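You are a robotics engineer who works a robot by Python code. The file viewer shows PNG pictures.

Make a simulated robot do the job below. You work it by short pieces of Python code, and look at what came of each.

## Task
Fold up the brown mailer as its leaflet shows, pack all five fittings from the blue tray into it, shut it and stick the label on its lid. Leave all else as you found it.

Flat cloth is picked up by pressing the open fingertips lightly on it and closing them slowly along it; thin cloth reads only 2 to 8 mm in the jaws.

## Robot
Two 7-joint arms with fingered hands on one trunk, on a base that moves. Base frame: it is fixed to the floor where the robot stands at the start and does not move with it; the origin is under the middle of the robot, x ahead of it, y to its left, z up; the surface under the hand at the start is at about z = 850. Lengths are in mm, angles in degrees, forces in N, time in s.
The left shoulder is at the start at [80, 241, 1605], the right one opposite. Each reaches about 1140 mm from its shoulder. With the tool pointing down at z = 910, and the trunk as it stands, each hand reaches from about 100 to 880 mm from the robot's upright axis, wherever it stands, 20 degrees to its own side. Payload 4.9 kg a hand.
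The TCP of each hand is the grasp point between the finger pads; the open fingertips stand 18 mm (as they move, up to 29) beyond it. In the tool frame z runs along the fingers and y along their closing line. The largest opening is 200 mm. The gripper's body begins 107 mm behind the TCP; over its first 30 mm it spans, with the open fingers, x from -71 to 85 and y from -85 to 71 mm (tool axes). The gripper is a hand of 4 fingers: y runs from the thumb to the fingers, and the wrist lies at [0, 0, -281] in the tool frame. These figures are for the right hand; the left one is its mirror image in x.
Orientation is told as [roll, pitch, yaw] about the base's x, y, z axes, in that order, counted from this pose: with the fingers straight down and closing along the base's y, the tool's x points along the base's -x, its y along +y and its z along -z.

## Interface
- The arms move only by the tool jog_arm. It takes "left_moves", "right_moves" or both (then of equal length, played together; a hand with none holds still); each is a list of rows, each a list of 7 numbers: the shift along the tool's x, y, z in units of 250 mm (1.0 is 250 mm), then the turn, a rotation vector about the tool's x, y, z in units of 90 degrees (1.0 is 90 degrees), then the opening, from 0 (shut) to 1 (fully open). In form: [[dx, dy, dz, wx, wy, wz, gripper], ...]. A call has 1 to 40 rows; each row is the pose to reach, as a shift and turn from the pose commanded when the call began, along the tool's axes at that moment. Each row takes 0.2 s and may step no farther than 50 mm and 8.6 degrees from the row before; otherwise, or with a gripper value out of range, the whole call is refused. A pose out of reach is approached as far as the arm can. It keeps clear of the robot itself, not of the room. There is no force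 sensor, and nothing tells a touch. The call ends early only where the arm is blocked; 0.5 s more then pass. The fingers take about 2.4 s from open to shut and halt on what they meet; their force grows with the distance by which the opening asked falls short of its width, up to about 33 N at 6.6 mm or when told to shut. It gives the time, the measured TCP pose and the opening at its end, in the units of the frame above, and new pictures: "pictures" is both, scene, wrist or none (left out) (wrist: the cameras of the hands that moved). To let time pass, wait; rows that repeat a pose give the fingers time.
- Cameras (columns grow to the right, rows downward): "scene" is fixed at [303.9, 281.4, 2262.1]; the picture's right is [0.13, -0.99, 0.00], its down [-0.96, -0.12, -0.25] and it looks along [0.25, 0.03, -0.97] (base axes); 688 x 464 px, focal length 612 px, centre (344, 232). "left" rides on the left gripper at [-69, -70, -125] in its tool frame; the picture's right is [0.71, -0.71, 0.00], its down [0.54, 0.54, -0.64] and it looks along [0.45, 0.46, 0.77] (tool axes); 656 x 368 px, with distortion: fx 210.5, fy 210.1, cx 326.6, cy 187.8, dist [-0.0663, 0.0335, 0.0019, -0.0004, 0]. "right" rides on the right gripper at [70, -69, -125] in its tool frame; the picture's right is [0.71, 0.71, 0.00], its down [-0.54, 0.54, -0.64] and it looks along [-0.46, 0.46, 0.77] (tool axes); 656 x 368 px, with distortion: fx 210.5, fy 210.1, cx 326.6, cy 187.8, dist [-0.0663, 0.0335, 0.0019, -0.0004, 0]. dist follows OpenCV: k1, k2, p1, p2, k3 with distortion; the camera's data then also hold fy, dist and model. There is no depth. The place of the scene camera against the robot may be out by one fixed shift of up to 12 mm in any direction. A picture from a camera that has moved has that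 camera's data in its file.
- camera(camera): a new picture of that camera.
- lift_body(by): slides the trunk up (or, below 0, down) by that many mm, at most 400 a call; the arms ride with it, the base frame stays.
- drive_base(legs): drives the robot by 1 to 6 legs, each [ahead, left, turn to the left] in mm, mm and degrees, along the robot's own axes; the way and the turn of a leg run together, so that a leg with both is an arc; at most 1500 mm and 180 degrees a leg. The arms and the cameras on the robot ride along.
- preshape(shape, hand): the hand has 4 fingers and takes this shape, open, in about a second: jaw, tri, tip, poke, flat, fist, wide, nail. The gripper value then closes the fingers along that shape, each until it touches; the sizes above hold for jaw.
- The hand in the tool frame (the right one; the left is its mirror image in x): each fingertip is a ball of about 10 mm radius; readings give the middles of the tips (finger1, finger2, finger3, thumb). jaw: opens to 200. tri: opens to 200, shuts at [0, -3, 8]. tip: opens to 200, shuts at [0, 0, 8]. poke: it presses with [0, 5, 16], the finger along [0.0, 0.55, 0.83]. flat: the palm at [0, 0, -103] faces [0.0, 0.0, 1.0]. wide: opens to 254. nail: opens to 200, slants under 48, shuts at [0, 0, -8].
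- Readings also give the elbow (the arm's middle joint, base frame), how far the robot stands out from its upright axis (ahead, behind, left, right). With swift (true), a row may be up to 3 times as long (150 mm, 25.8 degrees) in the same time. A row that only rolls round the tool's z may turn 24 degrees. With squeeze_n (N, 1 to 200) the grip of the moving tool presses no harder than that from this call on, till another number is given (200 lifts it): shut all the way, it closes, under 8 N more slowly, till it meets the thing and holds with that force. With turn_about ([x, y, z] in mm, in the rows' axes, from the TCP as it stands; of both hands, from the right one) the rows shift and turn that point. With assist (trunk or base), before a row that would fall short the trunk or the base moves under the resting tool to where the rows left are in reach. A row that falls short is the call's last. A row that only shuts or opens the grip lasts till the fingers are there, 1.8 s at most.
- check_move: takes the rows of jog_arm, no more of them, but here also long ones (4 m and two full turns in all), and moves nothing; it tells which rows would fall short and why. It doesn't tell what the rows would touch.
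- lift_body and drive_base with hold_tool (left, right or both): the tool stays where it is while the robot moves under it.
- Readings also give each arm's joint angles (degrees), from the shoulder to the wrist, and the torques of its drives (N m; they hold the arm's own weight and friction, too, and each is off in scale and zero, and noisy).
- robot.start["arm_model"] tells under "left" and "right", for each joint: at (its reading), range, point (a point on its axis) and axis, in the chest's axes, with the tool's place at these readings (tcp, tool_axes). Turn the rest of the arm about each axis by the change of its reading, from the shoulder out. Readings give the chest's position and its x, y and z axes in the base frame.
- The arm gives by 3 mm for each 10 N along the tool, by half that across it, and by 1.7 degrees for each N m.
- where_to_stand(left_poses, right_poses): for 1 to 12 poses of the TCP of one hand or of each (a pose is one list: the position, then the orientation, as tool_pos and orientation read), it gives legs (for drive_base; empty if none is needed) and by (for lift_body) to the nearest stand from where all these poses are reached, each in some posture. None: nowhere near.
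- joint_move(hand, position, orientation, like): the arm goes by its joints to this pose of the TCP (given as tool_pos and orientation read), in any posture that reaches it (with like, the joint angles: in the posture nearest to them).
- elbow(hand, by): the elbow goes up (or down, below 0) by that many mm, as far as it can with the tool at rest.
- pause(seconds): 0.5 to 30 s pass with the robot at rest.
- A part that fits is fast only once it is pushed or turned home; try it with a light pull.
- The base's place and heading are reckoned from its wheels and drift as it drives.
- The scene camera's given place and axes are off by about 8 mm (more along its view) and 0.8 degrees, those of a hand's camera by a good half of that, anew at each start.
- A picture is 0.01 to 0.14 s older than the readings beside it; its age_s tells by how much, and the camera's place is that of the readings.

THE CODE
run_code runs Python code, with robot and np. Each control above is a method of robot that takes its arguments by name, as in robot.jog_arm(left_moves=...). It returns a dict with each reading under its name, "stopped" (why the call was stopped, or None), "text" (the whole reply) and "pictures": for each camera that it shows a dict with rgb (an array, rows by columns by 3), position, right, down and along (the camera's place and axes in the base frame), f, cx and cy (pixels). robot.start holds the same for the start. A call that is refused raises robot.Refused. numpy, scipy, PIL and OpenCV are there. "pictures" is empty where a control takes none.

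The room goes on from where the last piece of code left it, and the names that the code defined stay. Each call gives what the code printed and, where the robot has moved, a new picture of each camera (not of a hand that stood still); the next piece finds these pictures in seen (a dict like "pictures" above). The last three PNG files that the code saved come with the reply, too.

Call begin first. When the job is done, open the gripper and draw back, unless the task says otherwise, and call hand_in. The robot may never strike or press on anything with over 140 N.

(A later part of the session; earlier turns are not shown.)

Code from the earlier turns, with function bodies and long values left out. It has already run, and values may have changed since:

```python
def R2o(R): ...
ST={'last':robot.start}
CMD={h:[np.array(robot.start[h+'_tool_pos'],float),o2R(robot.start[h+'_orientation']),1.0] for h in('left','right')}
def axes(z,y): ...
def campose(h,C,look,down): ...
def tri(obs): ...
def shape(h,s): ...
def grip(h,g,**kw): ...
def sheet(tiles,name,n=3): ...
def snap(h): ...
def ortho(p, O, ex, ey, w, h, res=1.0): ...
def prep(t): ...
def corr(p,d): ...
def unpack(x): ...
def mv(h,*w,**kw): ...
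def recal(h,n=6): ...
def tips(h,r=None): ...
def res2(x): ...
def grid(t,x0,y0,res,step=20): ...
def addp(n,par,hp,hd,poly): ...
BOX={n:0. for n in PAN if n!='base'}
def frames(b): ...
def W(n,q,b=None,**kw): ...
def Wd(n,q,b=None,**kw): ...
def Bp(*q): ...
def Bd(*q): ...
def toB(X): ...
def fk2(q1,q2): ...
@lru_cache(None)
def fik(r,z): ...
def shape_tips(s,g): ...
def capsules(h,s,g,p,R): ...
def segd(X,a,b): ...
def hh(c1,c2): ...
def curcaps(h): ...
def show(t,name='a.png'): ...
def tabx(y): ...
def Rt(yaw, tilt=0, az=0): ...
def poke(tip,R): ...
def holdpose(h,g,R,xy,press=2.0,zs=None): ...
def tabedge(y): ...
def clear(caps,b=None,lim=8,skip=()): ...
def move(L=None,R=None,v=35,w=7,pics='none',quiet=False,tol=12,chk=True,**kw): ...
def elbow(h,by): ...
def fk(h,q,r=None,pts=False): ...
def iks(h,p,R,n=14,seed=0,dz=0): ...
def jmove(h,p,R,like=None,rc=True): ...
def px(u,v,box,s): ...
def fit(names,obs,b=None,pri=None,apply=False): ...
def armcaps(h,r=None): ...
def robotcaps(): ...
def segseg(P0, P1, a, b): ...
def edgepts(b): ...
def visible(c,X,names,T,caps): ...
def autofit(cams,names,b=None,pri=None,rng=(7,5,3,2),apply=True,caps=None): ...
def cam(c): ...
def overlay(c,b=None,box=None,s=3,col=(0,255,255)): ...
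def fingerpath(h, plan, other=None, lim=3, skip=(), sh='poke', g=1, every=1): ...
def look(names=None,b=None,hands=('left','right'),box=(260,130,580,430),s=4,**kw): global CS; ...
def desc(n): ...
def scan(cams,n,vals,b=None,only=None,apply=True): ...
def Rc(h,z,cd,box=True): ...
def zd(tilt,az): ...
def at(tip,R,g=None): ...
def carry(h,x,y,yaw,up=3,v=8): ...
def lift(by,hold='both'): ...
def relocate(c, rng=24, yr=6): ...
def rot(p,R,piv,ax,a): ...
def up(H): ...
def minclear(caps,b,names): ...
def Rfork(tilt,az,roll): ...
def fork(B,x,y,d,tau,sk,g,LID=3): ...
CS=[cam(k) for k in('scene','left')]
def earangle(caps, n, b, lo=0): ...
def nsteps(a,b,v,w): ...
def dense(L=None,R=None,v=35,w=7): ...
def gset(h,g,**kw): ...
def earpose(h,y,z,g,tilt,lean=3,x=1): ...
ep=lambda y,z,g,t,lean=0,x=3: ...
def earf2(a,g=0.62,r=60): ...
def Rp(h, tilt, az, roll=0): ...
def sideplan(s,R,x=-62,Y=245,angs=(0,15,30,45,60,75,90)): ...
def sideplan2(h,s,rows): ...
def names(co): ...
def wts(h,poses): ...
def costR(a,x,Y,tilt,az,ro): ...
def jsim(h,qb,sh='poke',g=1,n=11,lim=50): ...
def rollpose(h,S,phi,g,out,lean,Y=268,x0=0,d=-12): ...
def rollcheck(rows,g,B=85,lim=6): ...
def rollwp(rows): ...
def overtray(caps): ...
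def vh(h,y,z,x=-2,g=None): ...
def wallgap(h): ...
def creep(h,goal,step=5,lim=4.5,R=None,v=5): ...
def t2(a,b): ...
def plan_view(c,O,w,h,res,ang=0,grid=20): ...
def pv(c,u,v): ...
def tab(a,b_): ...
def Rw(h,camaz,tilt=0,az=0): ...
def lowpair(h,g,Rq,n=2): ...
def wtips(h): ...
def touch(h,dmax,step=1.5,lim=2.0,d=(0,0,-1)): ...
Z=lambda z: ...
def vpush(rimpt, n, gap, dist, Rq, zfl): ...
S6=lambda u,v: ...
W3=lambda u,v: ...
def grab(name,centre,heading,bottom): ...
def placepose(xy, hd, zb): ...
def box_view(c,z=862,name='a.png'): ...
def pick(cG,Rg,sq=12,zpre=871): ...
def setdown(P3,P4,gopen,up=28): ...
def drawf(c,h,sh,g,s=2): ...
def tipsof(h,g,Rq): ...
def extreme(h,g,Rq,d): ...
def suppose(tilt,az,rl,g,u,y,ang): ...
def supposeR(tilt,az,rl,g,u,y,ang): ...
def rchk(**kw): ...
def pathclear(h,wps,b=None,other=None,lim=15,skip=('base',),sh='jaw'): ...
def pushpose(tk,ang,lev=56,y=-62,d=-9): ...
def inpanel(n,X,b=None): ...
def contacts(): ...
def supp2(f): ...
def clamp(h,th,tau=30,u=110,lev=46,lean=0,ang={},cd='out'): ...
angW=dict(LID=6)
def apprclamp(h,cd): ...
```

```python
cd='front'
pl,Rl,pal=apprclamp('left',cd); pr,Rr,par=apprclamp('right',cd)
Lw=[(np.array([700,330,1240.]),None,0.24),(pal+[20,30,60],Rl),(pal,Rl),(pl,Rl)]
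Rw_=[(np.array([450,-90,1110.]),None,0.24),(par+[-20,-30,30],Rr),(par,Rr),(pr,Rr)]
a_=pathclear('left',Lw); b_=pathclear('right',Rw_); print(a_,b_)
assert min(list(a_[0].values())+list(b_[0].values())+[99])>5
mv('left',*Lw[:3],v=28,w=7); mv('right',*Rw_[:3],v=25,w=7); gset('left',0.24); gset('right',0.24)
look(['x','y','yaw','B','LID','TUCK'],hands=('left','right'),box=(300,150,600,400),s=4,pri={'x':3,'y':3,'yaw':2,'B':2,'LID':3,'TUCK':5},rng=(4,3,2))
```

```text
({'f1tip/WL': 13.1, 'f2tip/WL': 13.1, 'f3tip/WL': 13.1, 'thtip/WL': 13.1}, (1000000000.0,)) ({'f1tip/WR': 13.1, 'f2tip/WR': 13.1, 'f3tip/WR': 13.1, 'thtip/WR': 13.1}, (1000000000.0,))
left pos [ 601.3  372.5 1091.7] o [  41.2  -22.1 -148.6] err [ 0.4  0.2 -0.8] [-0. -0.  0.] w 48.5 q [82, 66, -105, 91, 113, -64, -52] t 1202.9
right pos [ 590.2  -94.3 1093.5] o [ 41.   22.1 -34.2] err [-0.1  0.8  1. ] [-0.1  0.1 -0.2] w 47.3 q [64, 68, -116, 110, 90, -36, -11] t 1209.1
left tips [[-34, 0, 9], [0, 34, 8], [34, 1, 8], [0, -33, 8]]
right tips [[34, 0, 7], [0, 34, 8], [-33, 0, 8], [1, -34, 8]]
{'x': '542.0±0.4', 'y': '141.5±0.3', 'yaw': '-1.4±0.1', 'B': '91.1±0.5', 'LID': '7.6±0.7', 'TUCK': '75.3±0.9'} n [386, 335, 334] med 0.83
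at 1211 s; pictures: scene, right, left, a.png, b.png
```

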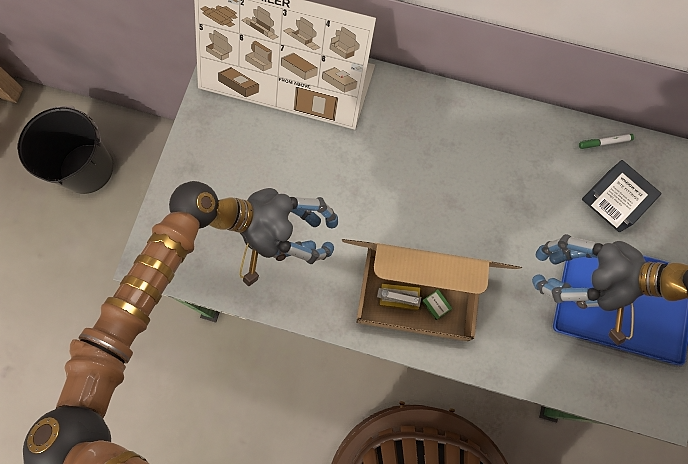

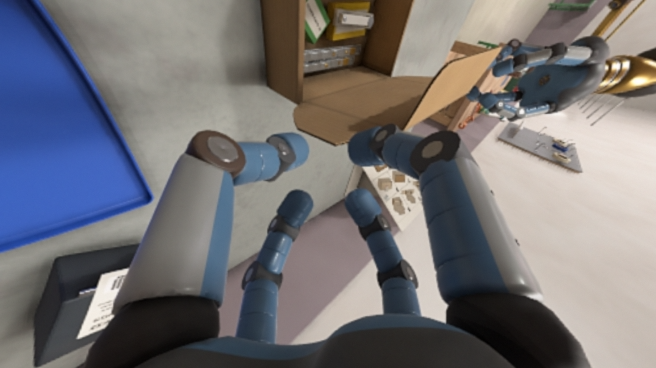

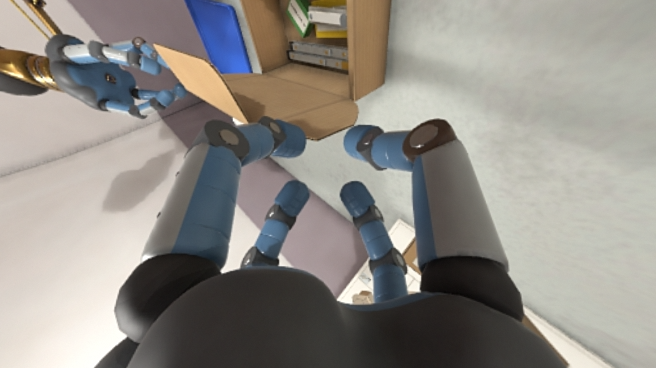

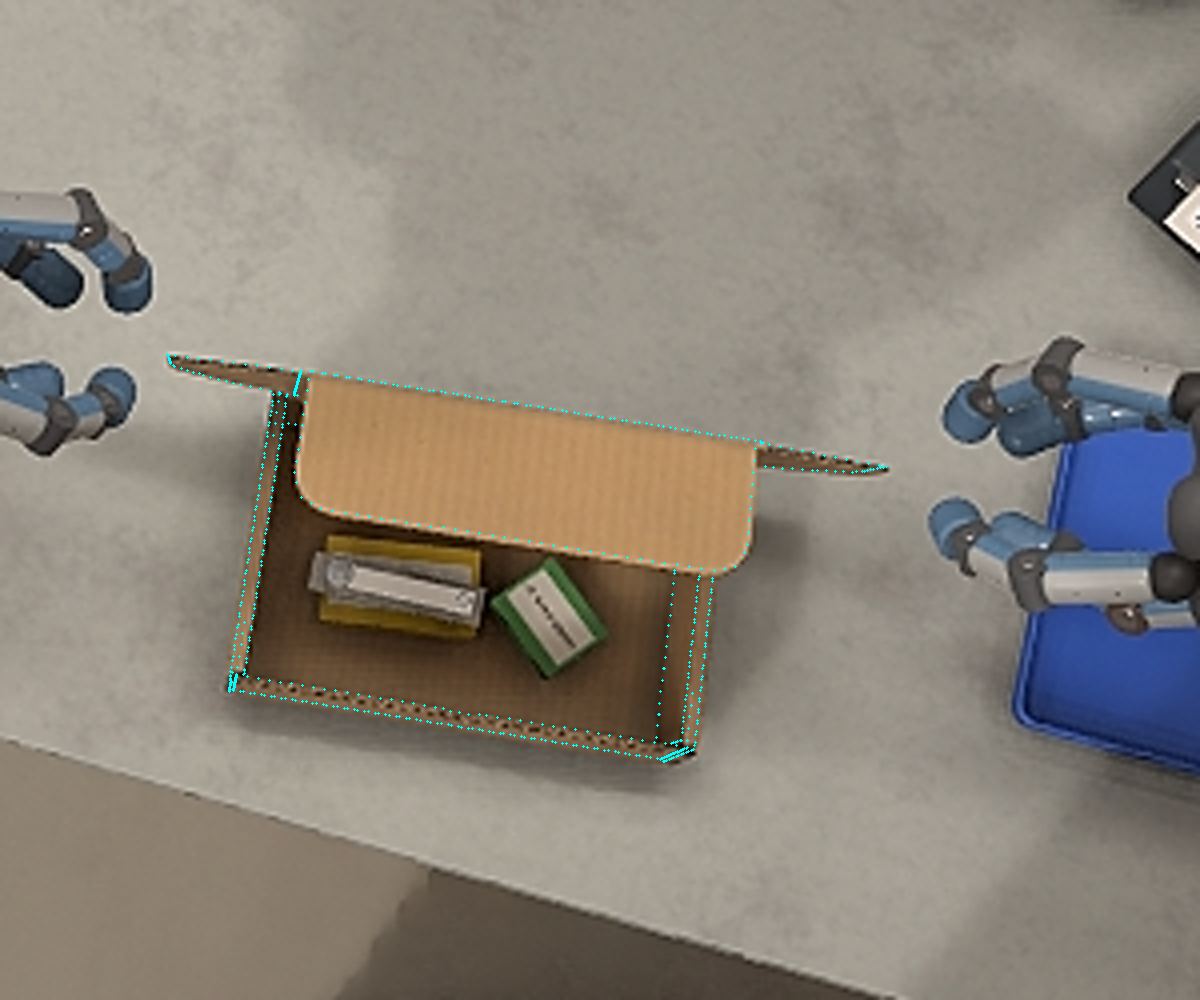

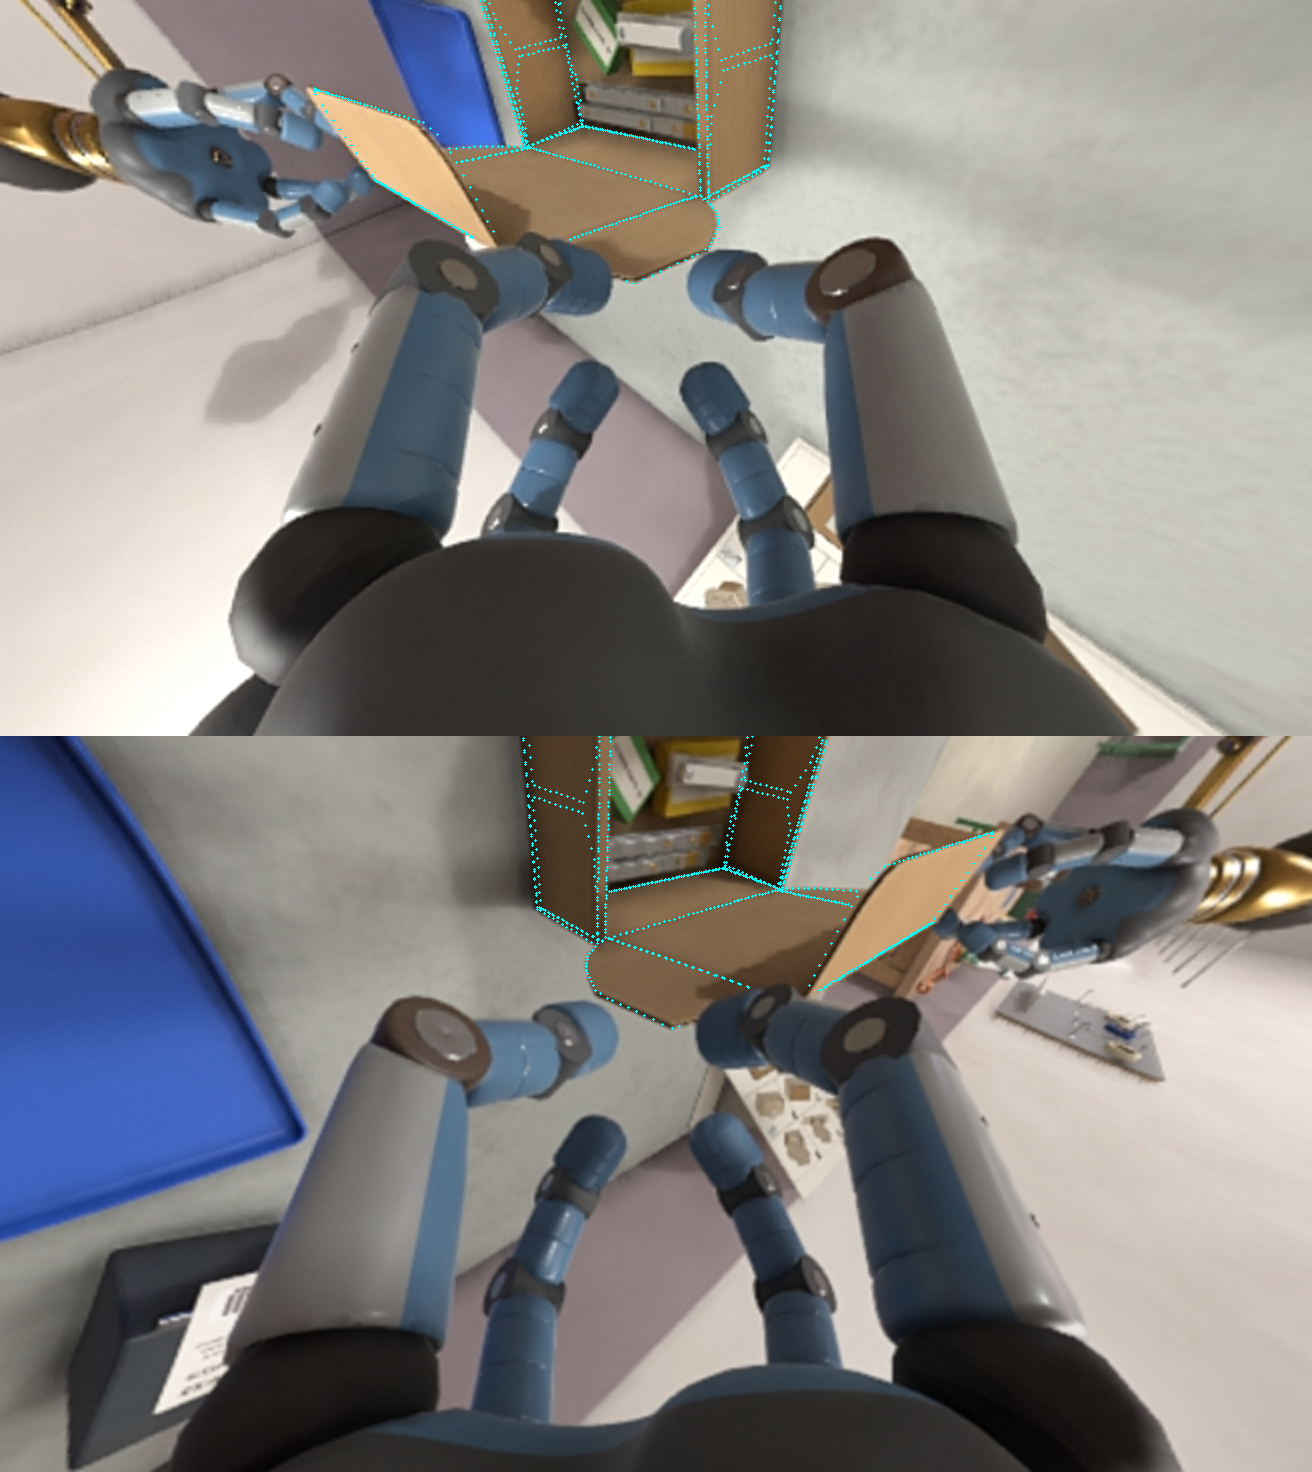

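```python
BOX.update(B=90.5,LID=8.5)
for th in (45,55,60,65):
    print(th,clear(capsules('left','jaw',0.05,*clamp('left',th,45,95,48,0,angW,cd)),{**BOX,**angW,'WL':th},12,('WL','base')),clear(capsules('left','jaw',0.2,*clamp('left',th,45,95,48,0,angW,cd)),{**BOX,**angW,'WL':th},12,('WL','base')))
def cl2(th,ang): return dict(L=[clamp('left',t_,45,95,48,0,a_,cd) for t_,a_ in zip(th,ang)],R=[clamp('right',t_,45,95,48,0,a_,cd) for t_,a_ in zip(th,ang)])
move(**cl2([0],[{}]),v=12)
for i in range(2): move(L=[(None,None,0),(None,None,0)],R=[(None,None,0),(None,None,0)],squeeze_n=25,quiet=True)
print(np.round(ST['last']['left_fingertips']).tolist(),np.round(ST['last']['right_fingertips']).tolist())
move(**cl2([6,12,18,24,30],[dict(LID=l_) for l_ in (8.5,8,7,6,6)]),v=6,w=3)
print(np.round(ST['last']['left_fingertips']).tolist(),np.round(ST['last']['right_fingertips']).tolist())
look(['x','y','yaw','LID','WL','WR'],dict(LID=8,WL=25,WR=25),hands=('left','right'),box=(300,150,600,400),s=4,pri={'x':5,'y':5,'yaw':2,'LID':5,'WL':10,'WR':10},rng=(6,4,3,2))
```

```text
45 {} {'f1a/TUCK': 5.2, 'f1b/TUCK': 6.2}
55 {'f1a/TUCK': 8.6, 'f1b/TUCK': 9.9} {'f1a/TUCK': -0.8, 'f1b/TUCK': 0.5}
60 {'f1a/TUCK': 5.1, 'f1b/TUCK': 7.7} {'f1a/TUCK': -2.4, 'f1b/TUCK': -0.0}
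65 {'f1a/TUCK': 2.7, 'f1b/TUCK': 6.7} {'f1a/TUCK': -4.2, 'f1b/TUCK': -0.4}
left pos [ 610.9  310.  1029.5] o [  41.   -22.6 -148.8] err [ 0.3 -0.  -0.4] [-0.1 -0.  -0.2] w 48.5 q [78, 61, -108, 88, 108, -59, -51] t 1212.9
right pos [ 602.3  -29.3 1031.5] o [ 40.8  22.5 -34.2] err [-0.1  0.9  1.6] [-0.1  0.  -0. ] w 47.3 q [56, 62, -116, 102, 84, -33, -8] t 1212.9
[[-11.0, -1.0, 6.0], [0.0, 11.0, 7.0], [10.0, 1.0, 7.0], [-0.0, -12.0, 7.0]] [[11.0, -1.0, 7.0], [-0.0, 11.0, 8.0], [-11.0, 1.0, 6.0], [-0.0, -11.0, 7.0]]
left pos [ 588.8  305.4 1026.9] o [  41.8  -26.8 -119.5] err [ 0.7  2.  -0.6] [ 0.3 -0.1 -0.3] w 7.8 q [91, 62, -120, 104, 93, -34, -17] t 1218.9
right pos [ 579.6  -23.4 1028.6] o [ 41.6  27.  -63.6] err [-0.7 -0.9  1.1] [-0.2  0.2  0. ] w 6.7 q [76, 42, -121, 115, 36, -42, 36] t 1218.9
[[-11.0, -1.0, 6.0], [0.0, 11.0, 7.0], [12.0, 1.0, 7.0], [0.0, -10.0, 6.0]] [[11.0, -1.0, 7.0], [-0.0, 11.0, 8.0], [-11.0, 1.0, 6.0], [-0.0, -11.0, 7.0]]
{'x': '530.5±0.4', 'y': '142.0±0.3', 'yaw': '-2.0±0.2', 'LID': '3.0±0.2', 'WL': '24.5±1.2', 'WR': '23.2±1.2'} n [379, 144, 148] med 0.66
at 1219 s; pictures: scene, right, left, a.png, b.png
```

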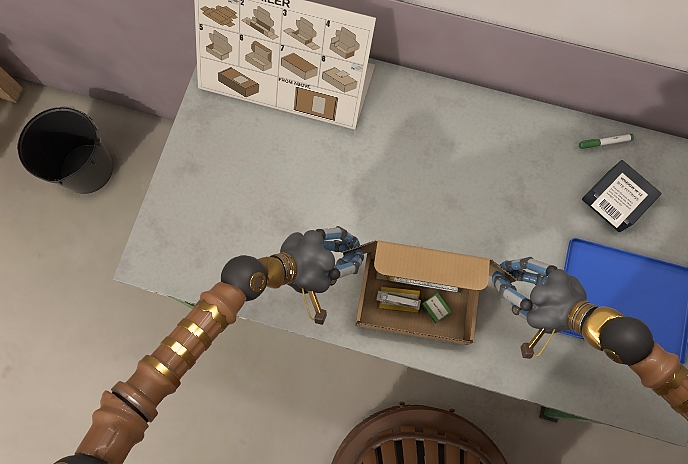

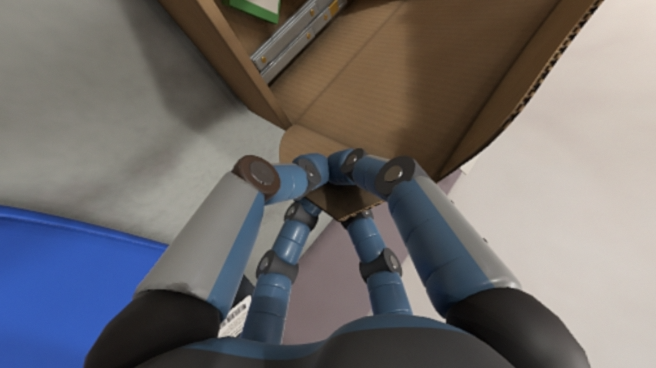

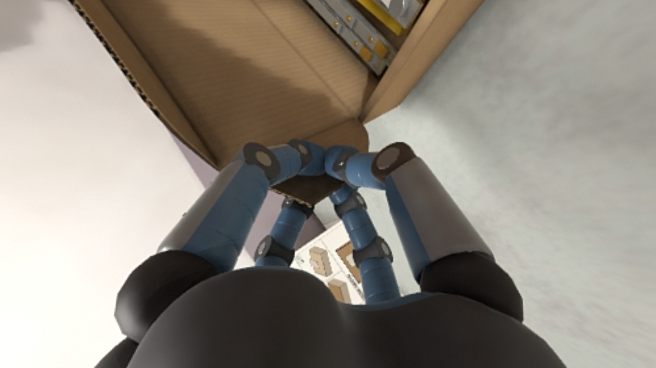

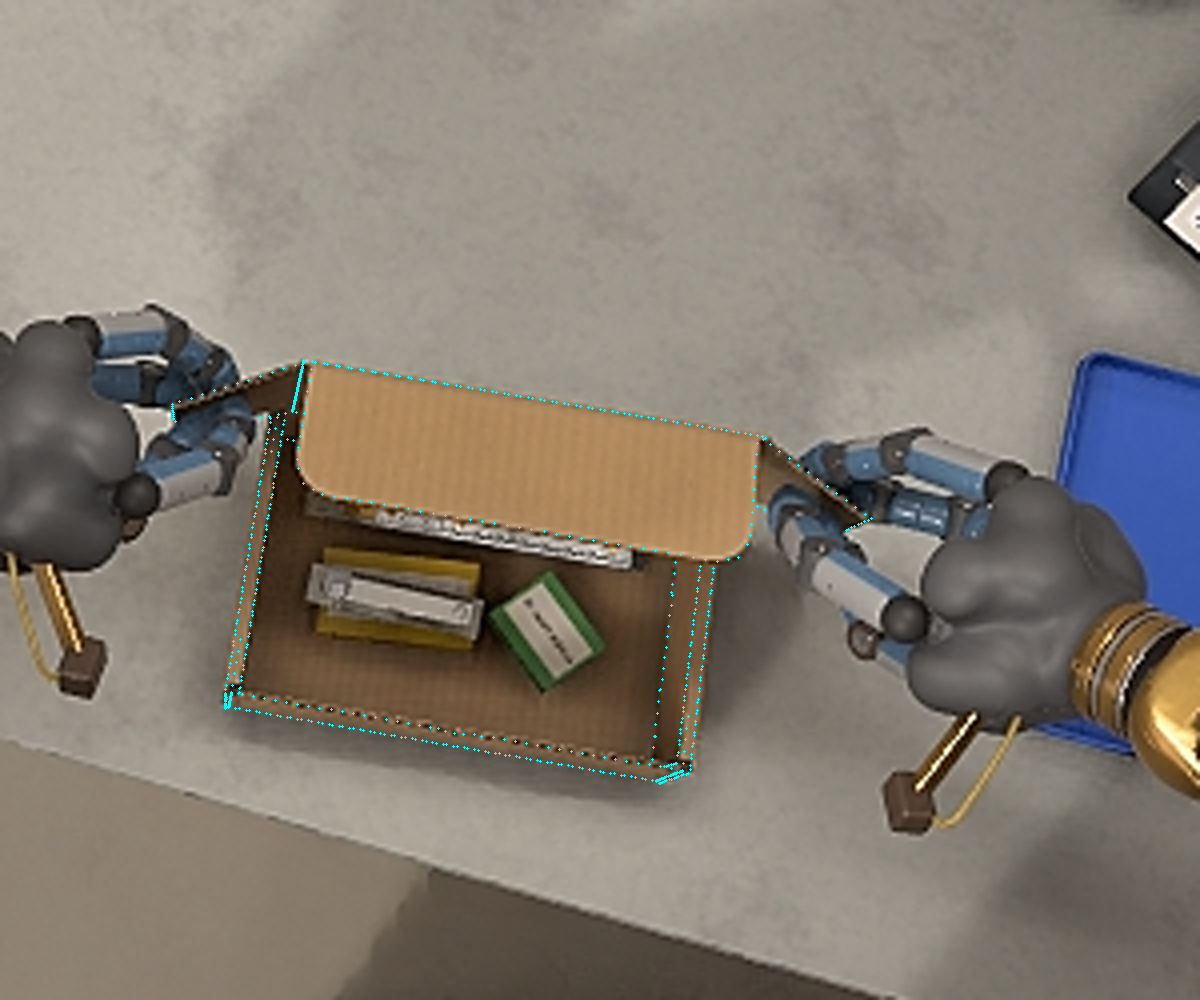

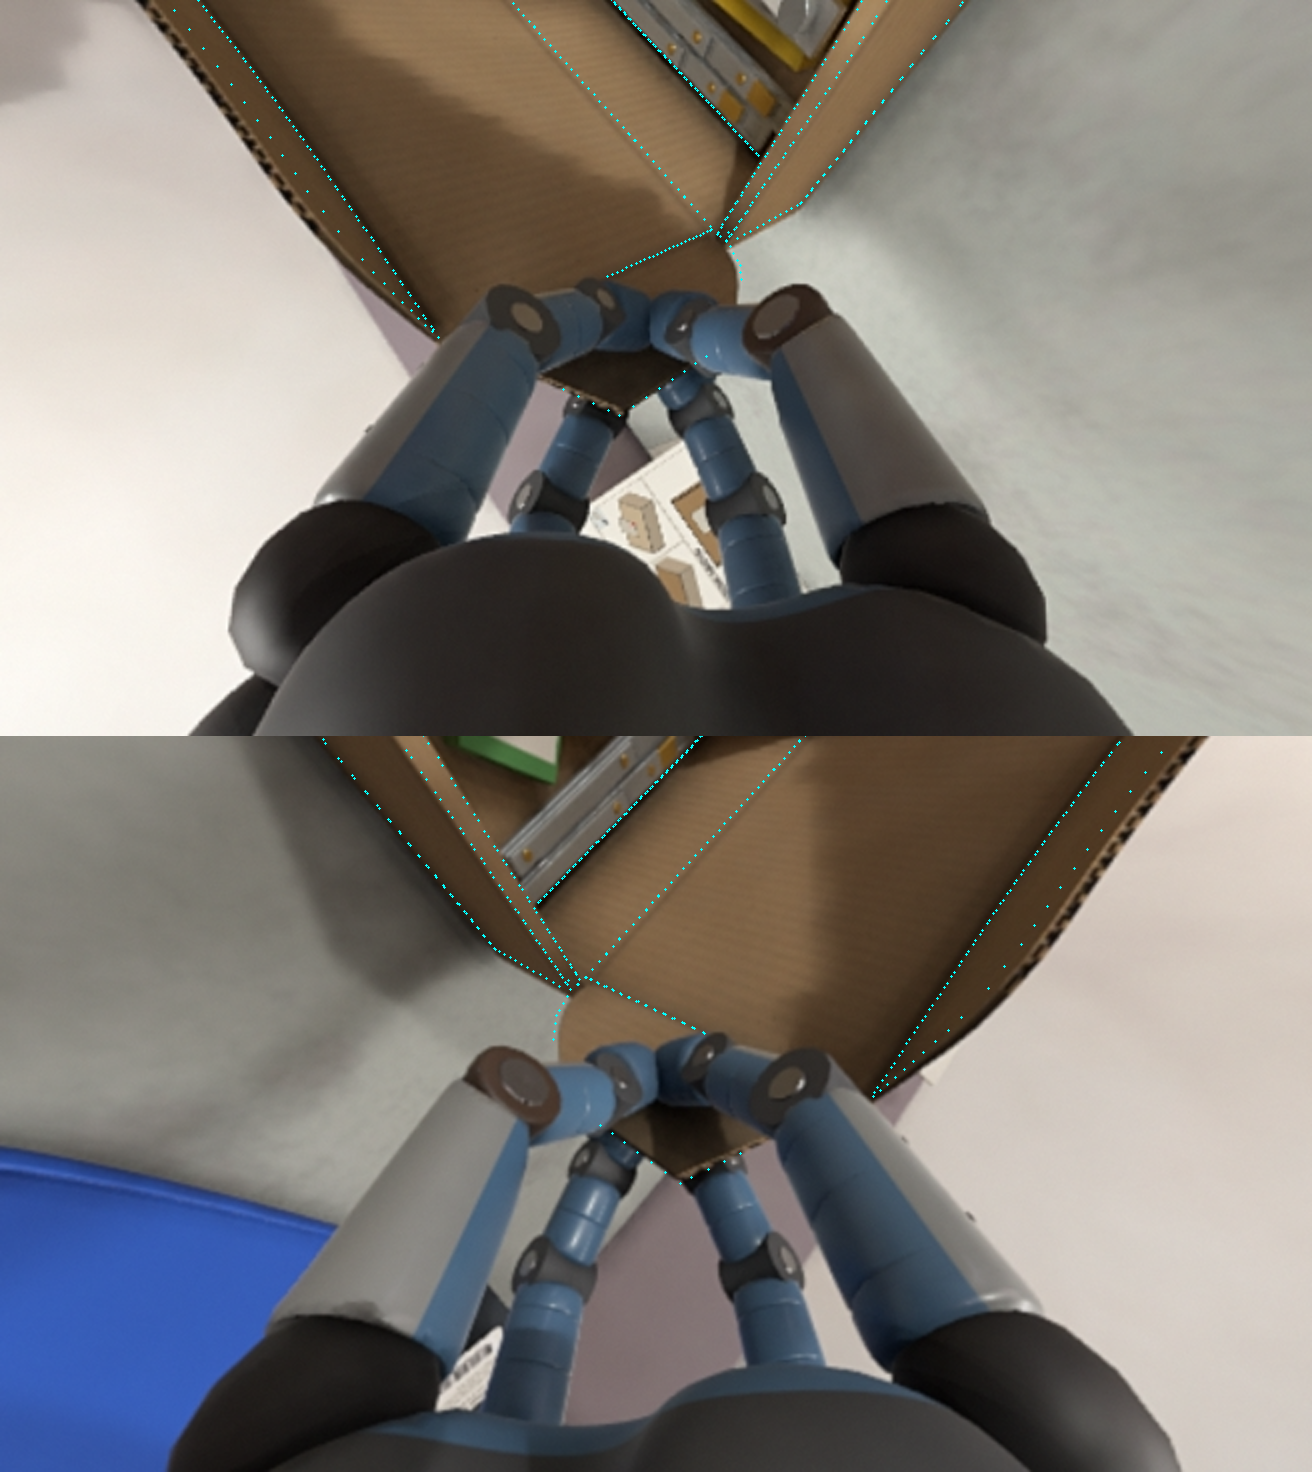

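```python
BNEW=dict(BOX); BOX.update(x=542.0,y=141.5,yaw=-1.4,B=90.5,LID=8.5,WL=0,WR=0)
print((clamp('left',30,45,95,48,0,dict(LID=6),cd)[0]-CMD['left'][0]).round(1))
args=cl2([36,42,48,54,60,64],[dict(LID=6)]*6); BOX.update(BNEW)
print(rchk(**args))
move(**args,v=6,w=3)
print(np.round(ST['last']['left_fingertips']).tolist(),np.round(ST['last']['right_fingertips']).tolist())
look(['x','y','yaw','LID','WL','WR','TUCK'],dict(WL=59,WR=59,TUCK=70),hands=('left','right'),box=(300,150,600,400),s=4,pri={'x':8,'y':5,'yaw':2,'LID':5,'WL':10,'WR':10,'TUCK':6},rng=(8,6,4,3,2))
```

```text
[0.1 0.  0. ]
every row is in reach
left pos [ 566.4  282.  1026.2] o [ 43.  -30.7 -86.2] err [-0.   1.   1.2] [ 0.2 -0.2 -0.1] w 7.8 q [107, 51, -132, 120, 25, -32, 55] t 1222.0
right pos [ 5.6050e+02 -2.0000e-01  1.0268e+03] o [ 42.9  30.5 -97. ] err [ 0.9 -1.2  1.8] [-0.3 -0.1 -0.2] w 6.7 q [89, 27, -138, 120, -13, -57, 82] t 1222.0
[[-11.0, 0.0, 6.0], [1.0, 11.0, 6.0], [12.0, 1.0, 7.0], [0.0, -10.0, 6.0]] [[12.0, -0.0, 8.0], [-1.0, 11.0, 8.0], [-11.0, 1.0, 6.0], [-0.0, -11.0, 7.0]]
{'x': '532.8±0.2', 'y': '142.5±0.2', 'yaw': '-2.0±0.1', 'LID': '2.5±0.2', 'WL': '61.7±1.0', 'WR': '59.7±1.2', 'TUCK': '70.2±0.4'} n [254, 192, 182] med 0.65
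at 1222 s; pictures: scene, right, left, a.png, b.png
```

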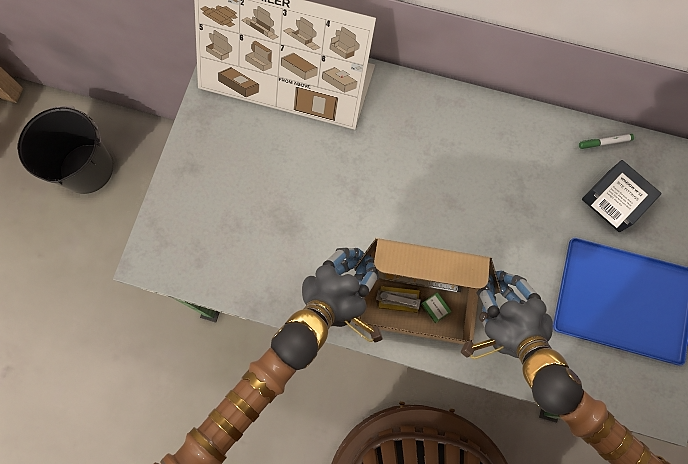

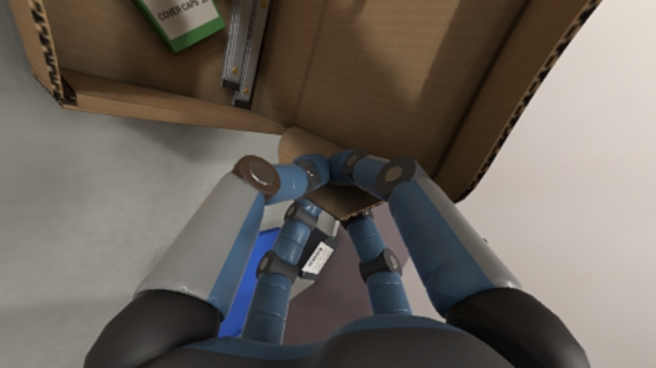

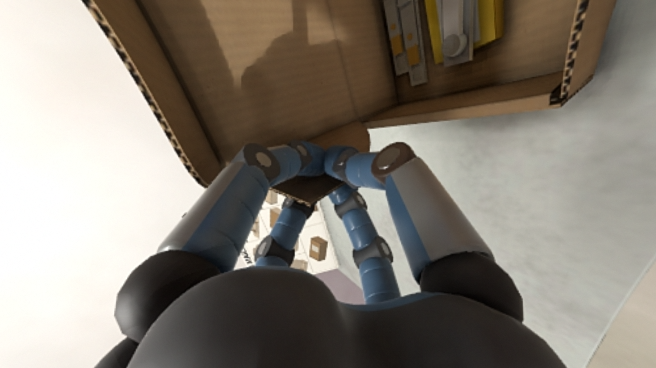

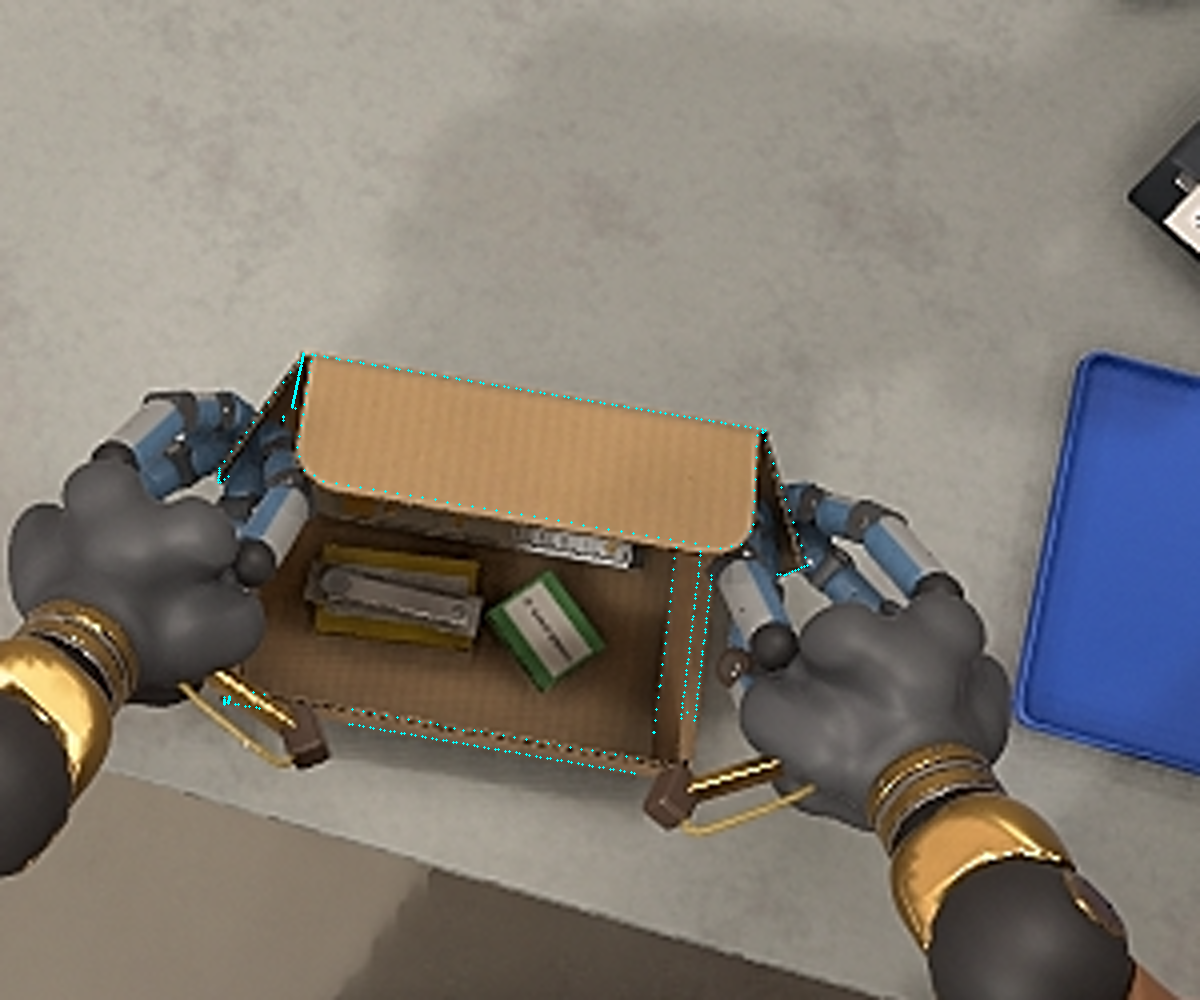

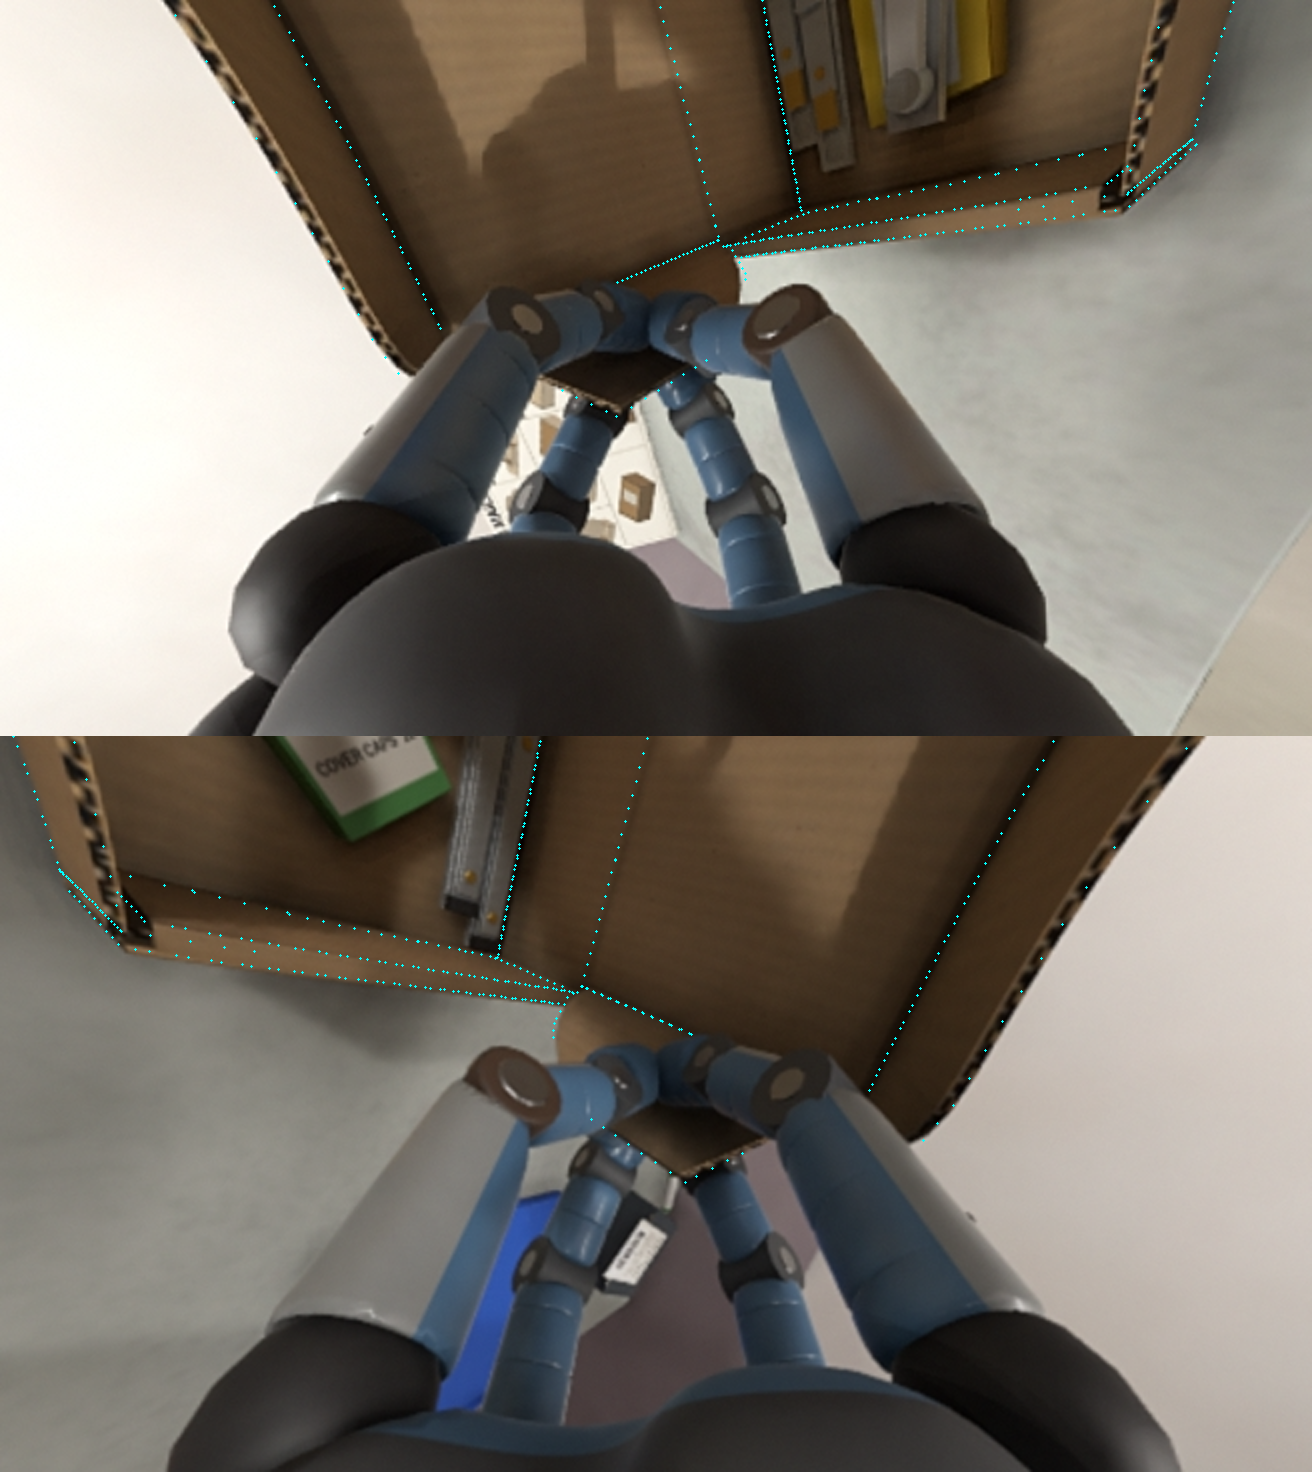

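```python
ST['last']=robot.pause(seconds=5)
BNEW=dict(BOX); BOX.update(x=542.0,y=141.5,yaw=-1.4,B=90.5,LID=8.5,WL=0,WR=0)
args=cl2([58,52,46],[dict(LID=6)]*3); BOX.update(BNEW)
move(**args,v=8,w=4,quiet=True)
for i in range(2): move(L=[(None,None,0.2),(None,None,0.2)],R=[(None,None,0.2),(None,None,0.2)],squeeze_n=200,quiet=True)
print(np.round(ST['last']['left_fingertips']).tolist(),np.round(ST['last']['right_fingertips']).tolist())
assert min(np.hypot(*np.array(ST['last'][h+'_fingertips'])[:,:2].T).min() for h in('left','right'))>20
move(**{h[0].upper():[(CMD[h][0]-CMD[h][1][:,2]*d_,) for d_ in (30,85)] for h in('left','right')},v=10)
look(['x','y','yaw','B','LID','WL','WR','TUCK'],dict(WL=43,WR=43,LID=6),hands=('left','right'),box=(300,150,600,400),s=4,pri={'x':8,'y':5,'yaw':2,'B':2,'LID':5,'WL':10,'WR':10,'TUCK':6},rng=(8,6,4,3,2))
```

```text
[[-31.0, -0.0, 8.0], [-0.0, 30.0, 8.0], [31.0, -0.0, 8.0], [-0.0, -30.0, 8.0]] [[30.0, 0.0, 8.0], [0.0, 30.0, 8.0], [-30.0, 0.0, 8.0], [0.0, -30.0, 8.0]]
left pos [ 528.3  337.8 1082.5] o [  42.7  -28.6 -103.7] err [0.7 0.4 1.5] [ 0.2 -0.1  0.1] w 40.7 q [92, 83, -136, 121, 44, -8, 51] t 1233.3
right pos [ 518.9  -53.8 1081.3] o [ 42.6  28.8 -79.1] err [ 0.9 -0.3  0.3] [-0. -0. -0.] w 40.9 q [83, 49, -134, 132, 7, -49, 74] t 1233.3
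{'x': '532.8±0.6', 'y': '142.8±0.3', 'yaw': '-2.3±0.2', 'B': '88.9±1.0', 'LID': '5.3±1.5', 'WL': '42.4±0.9', 'WR': '40.8±0.9', 'TUCK': '70.8±0.8'} n [395, 183, 190] med 0.86
at 1233 s; pictures: scene, right, left, a.png, b.png
```

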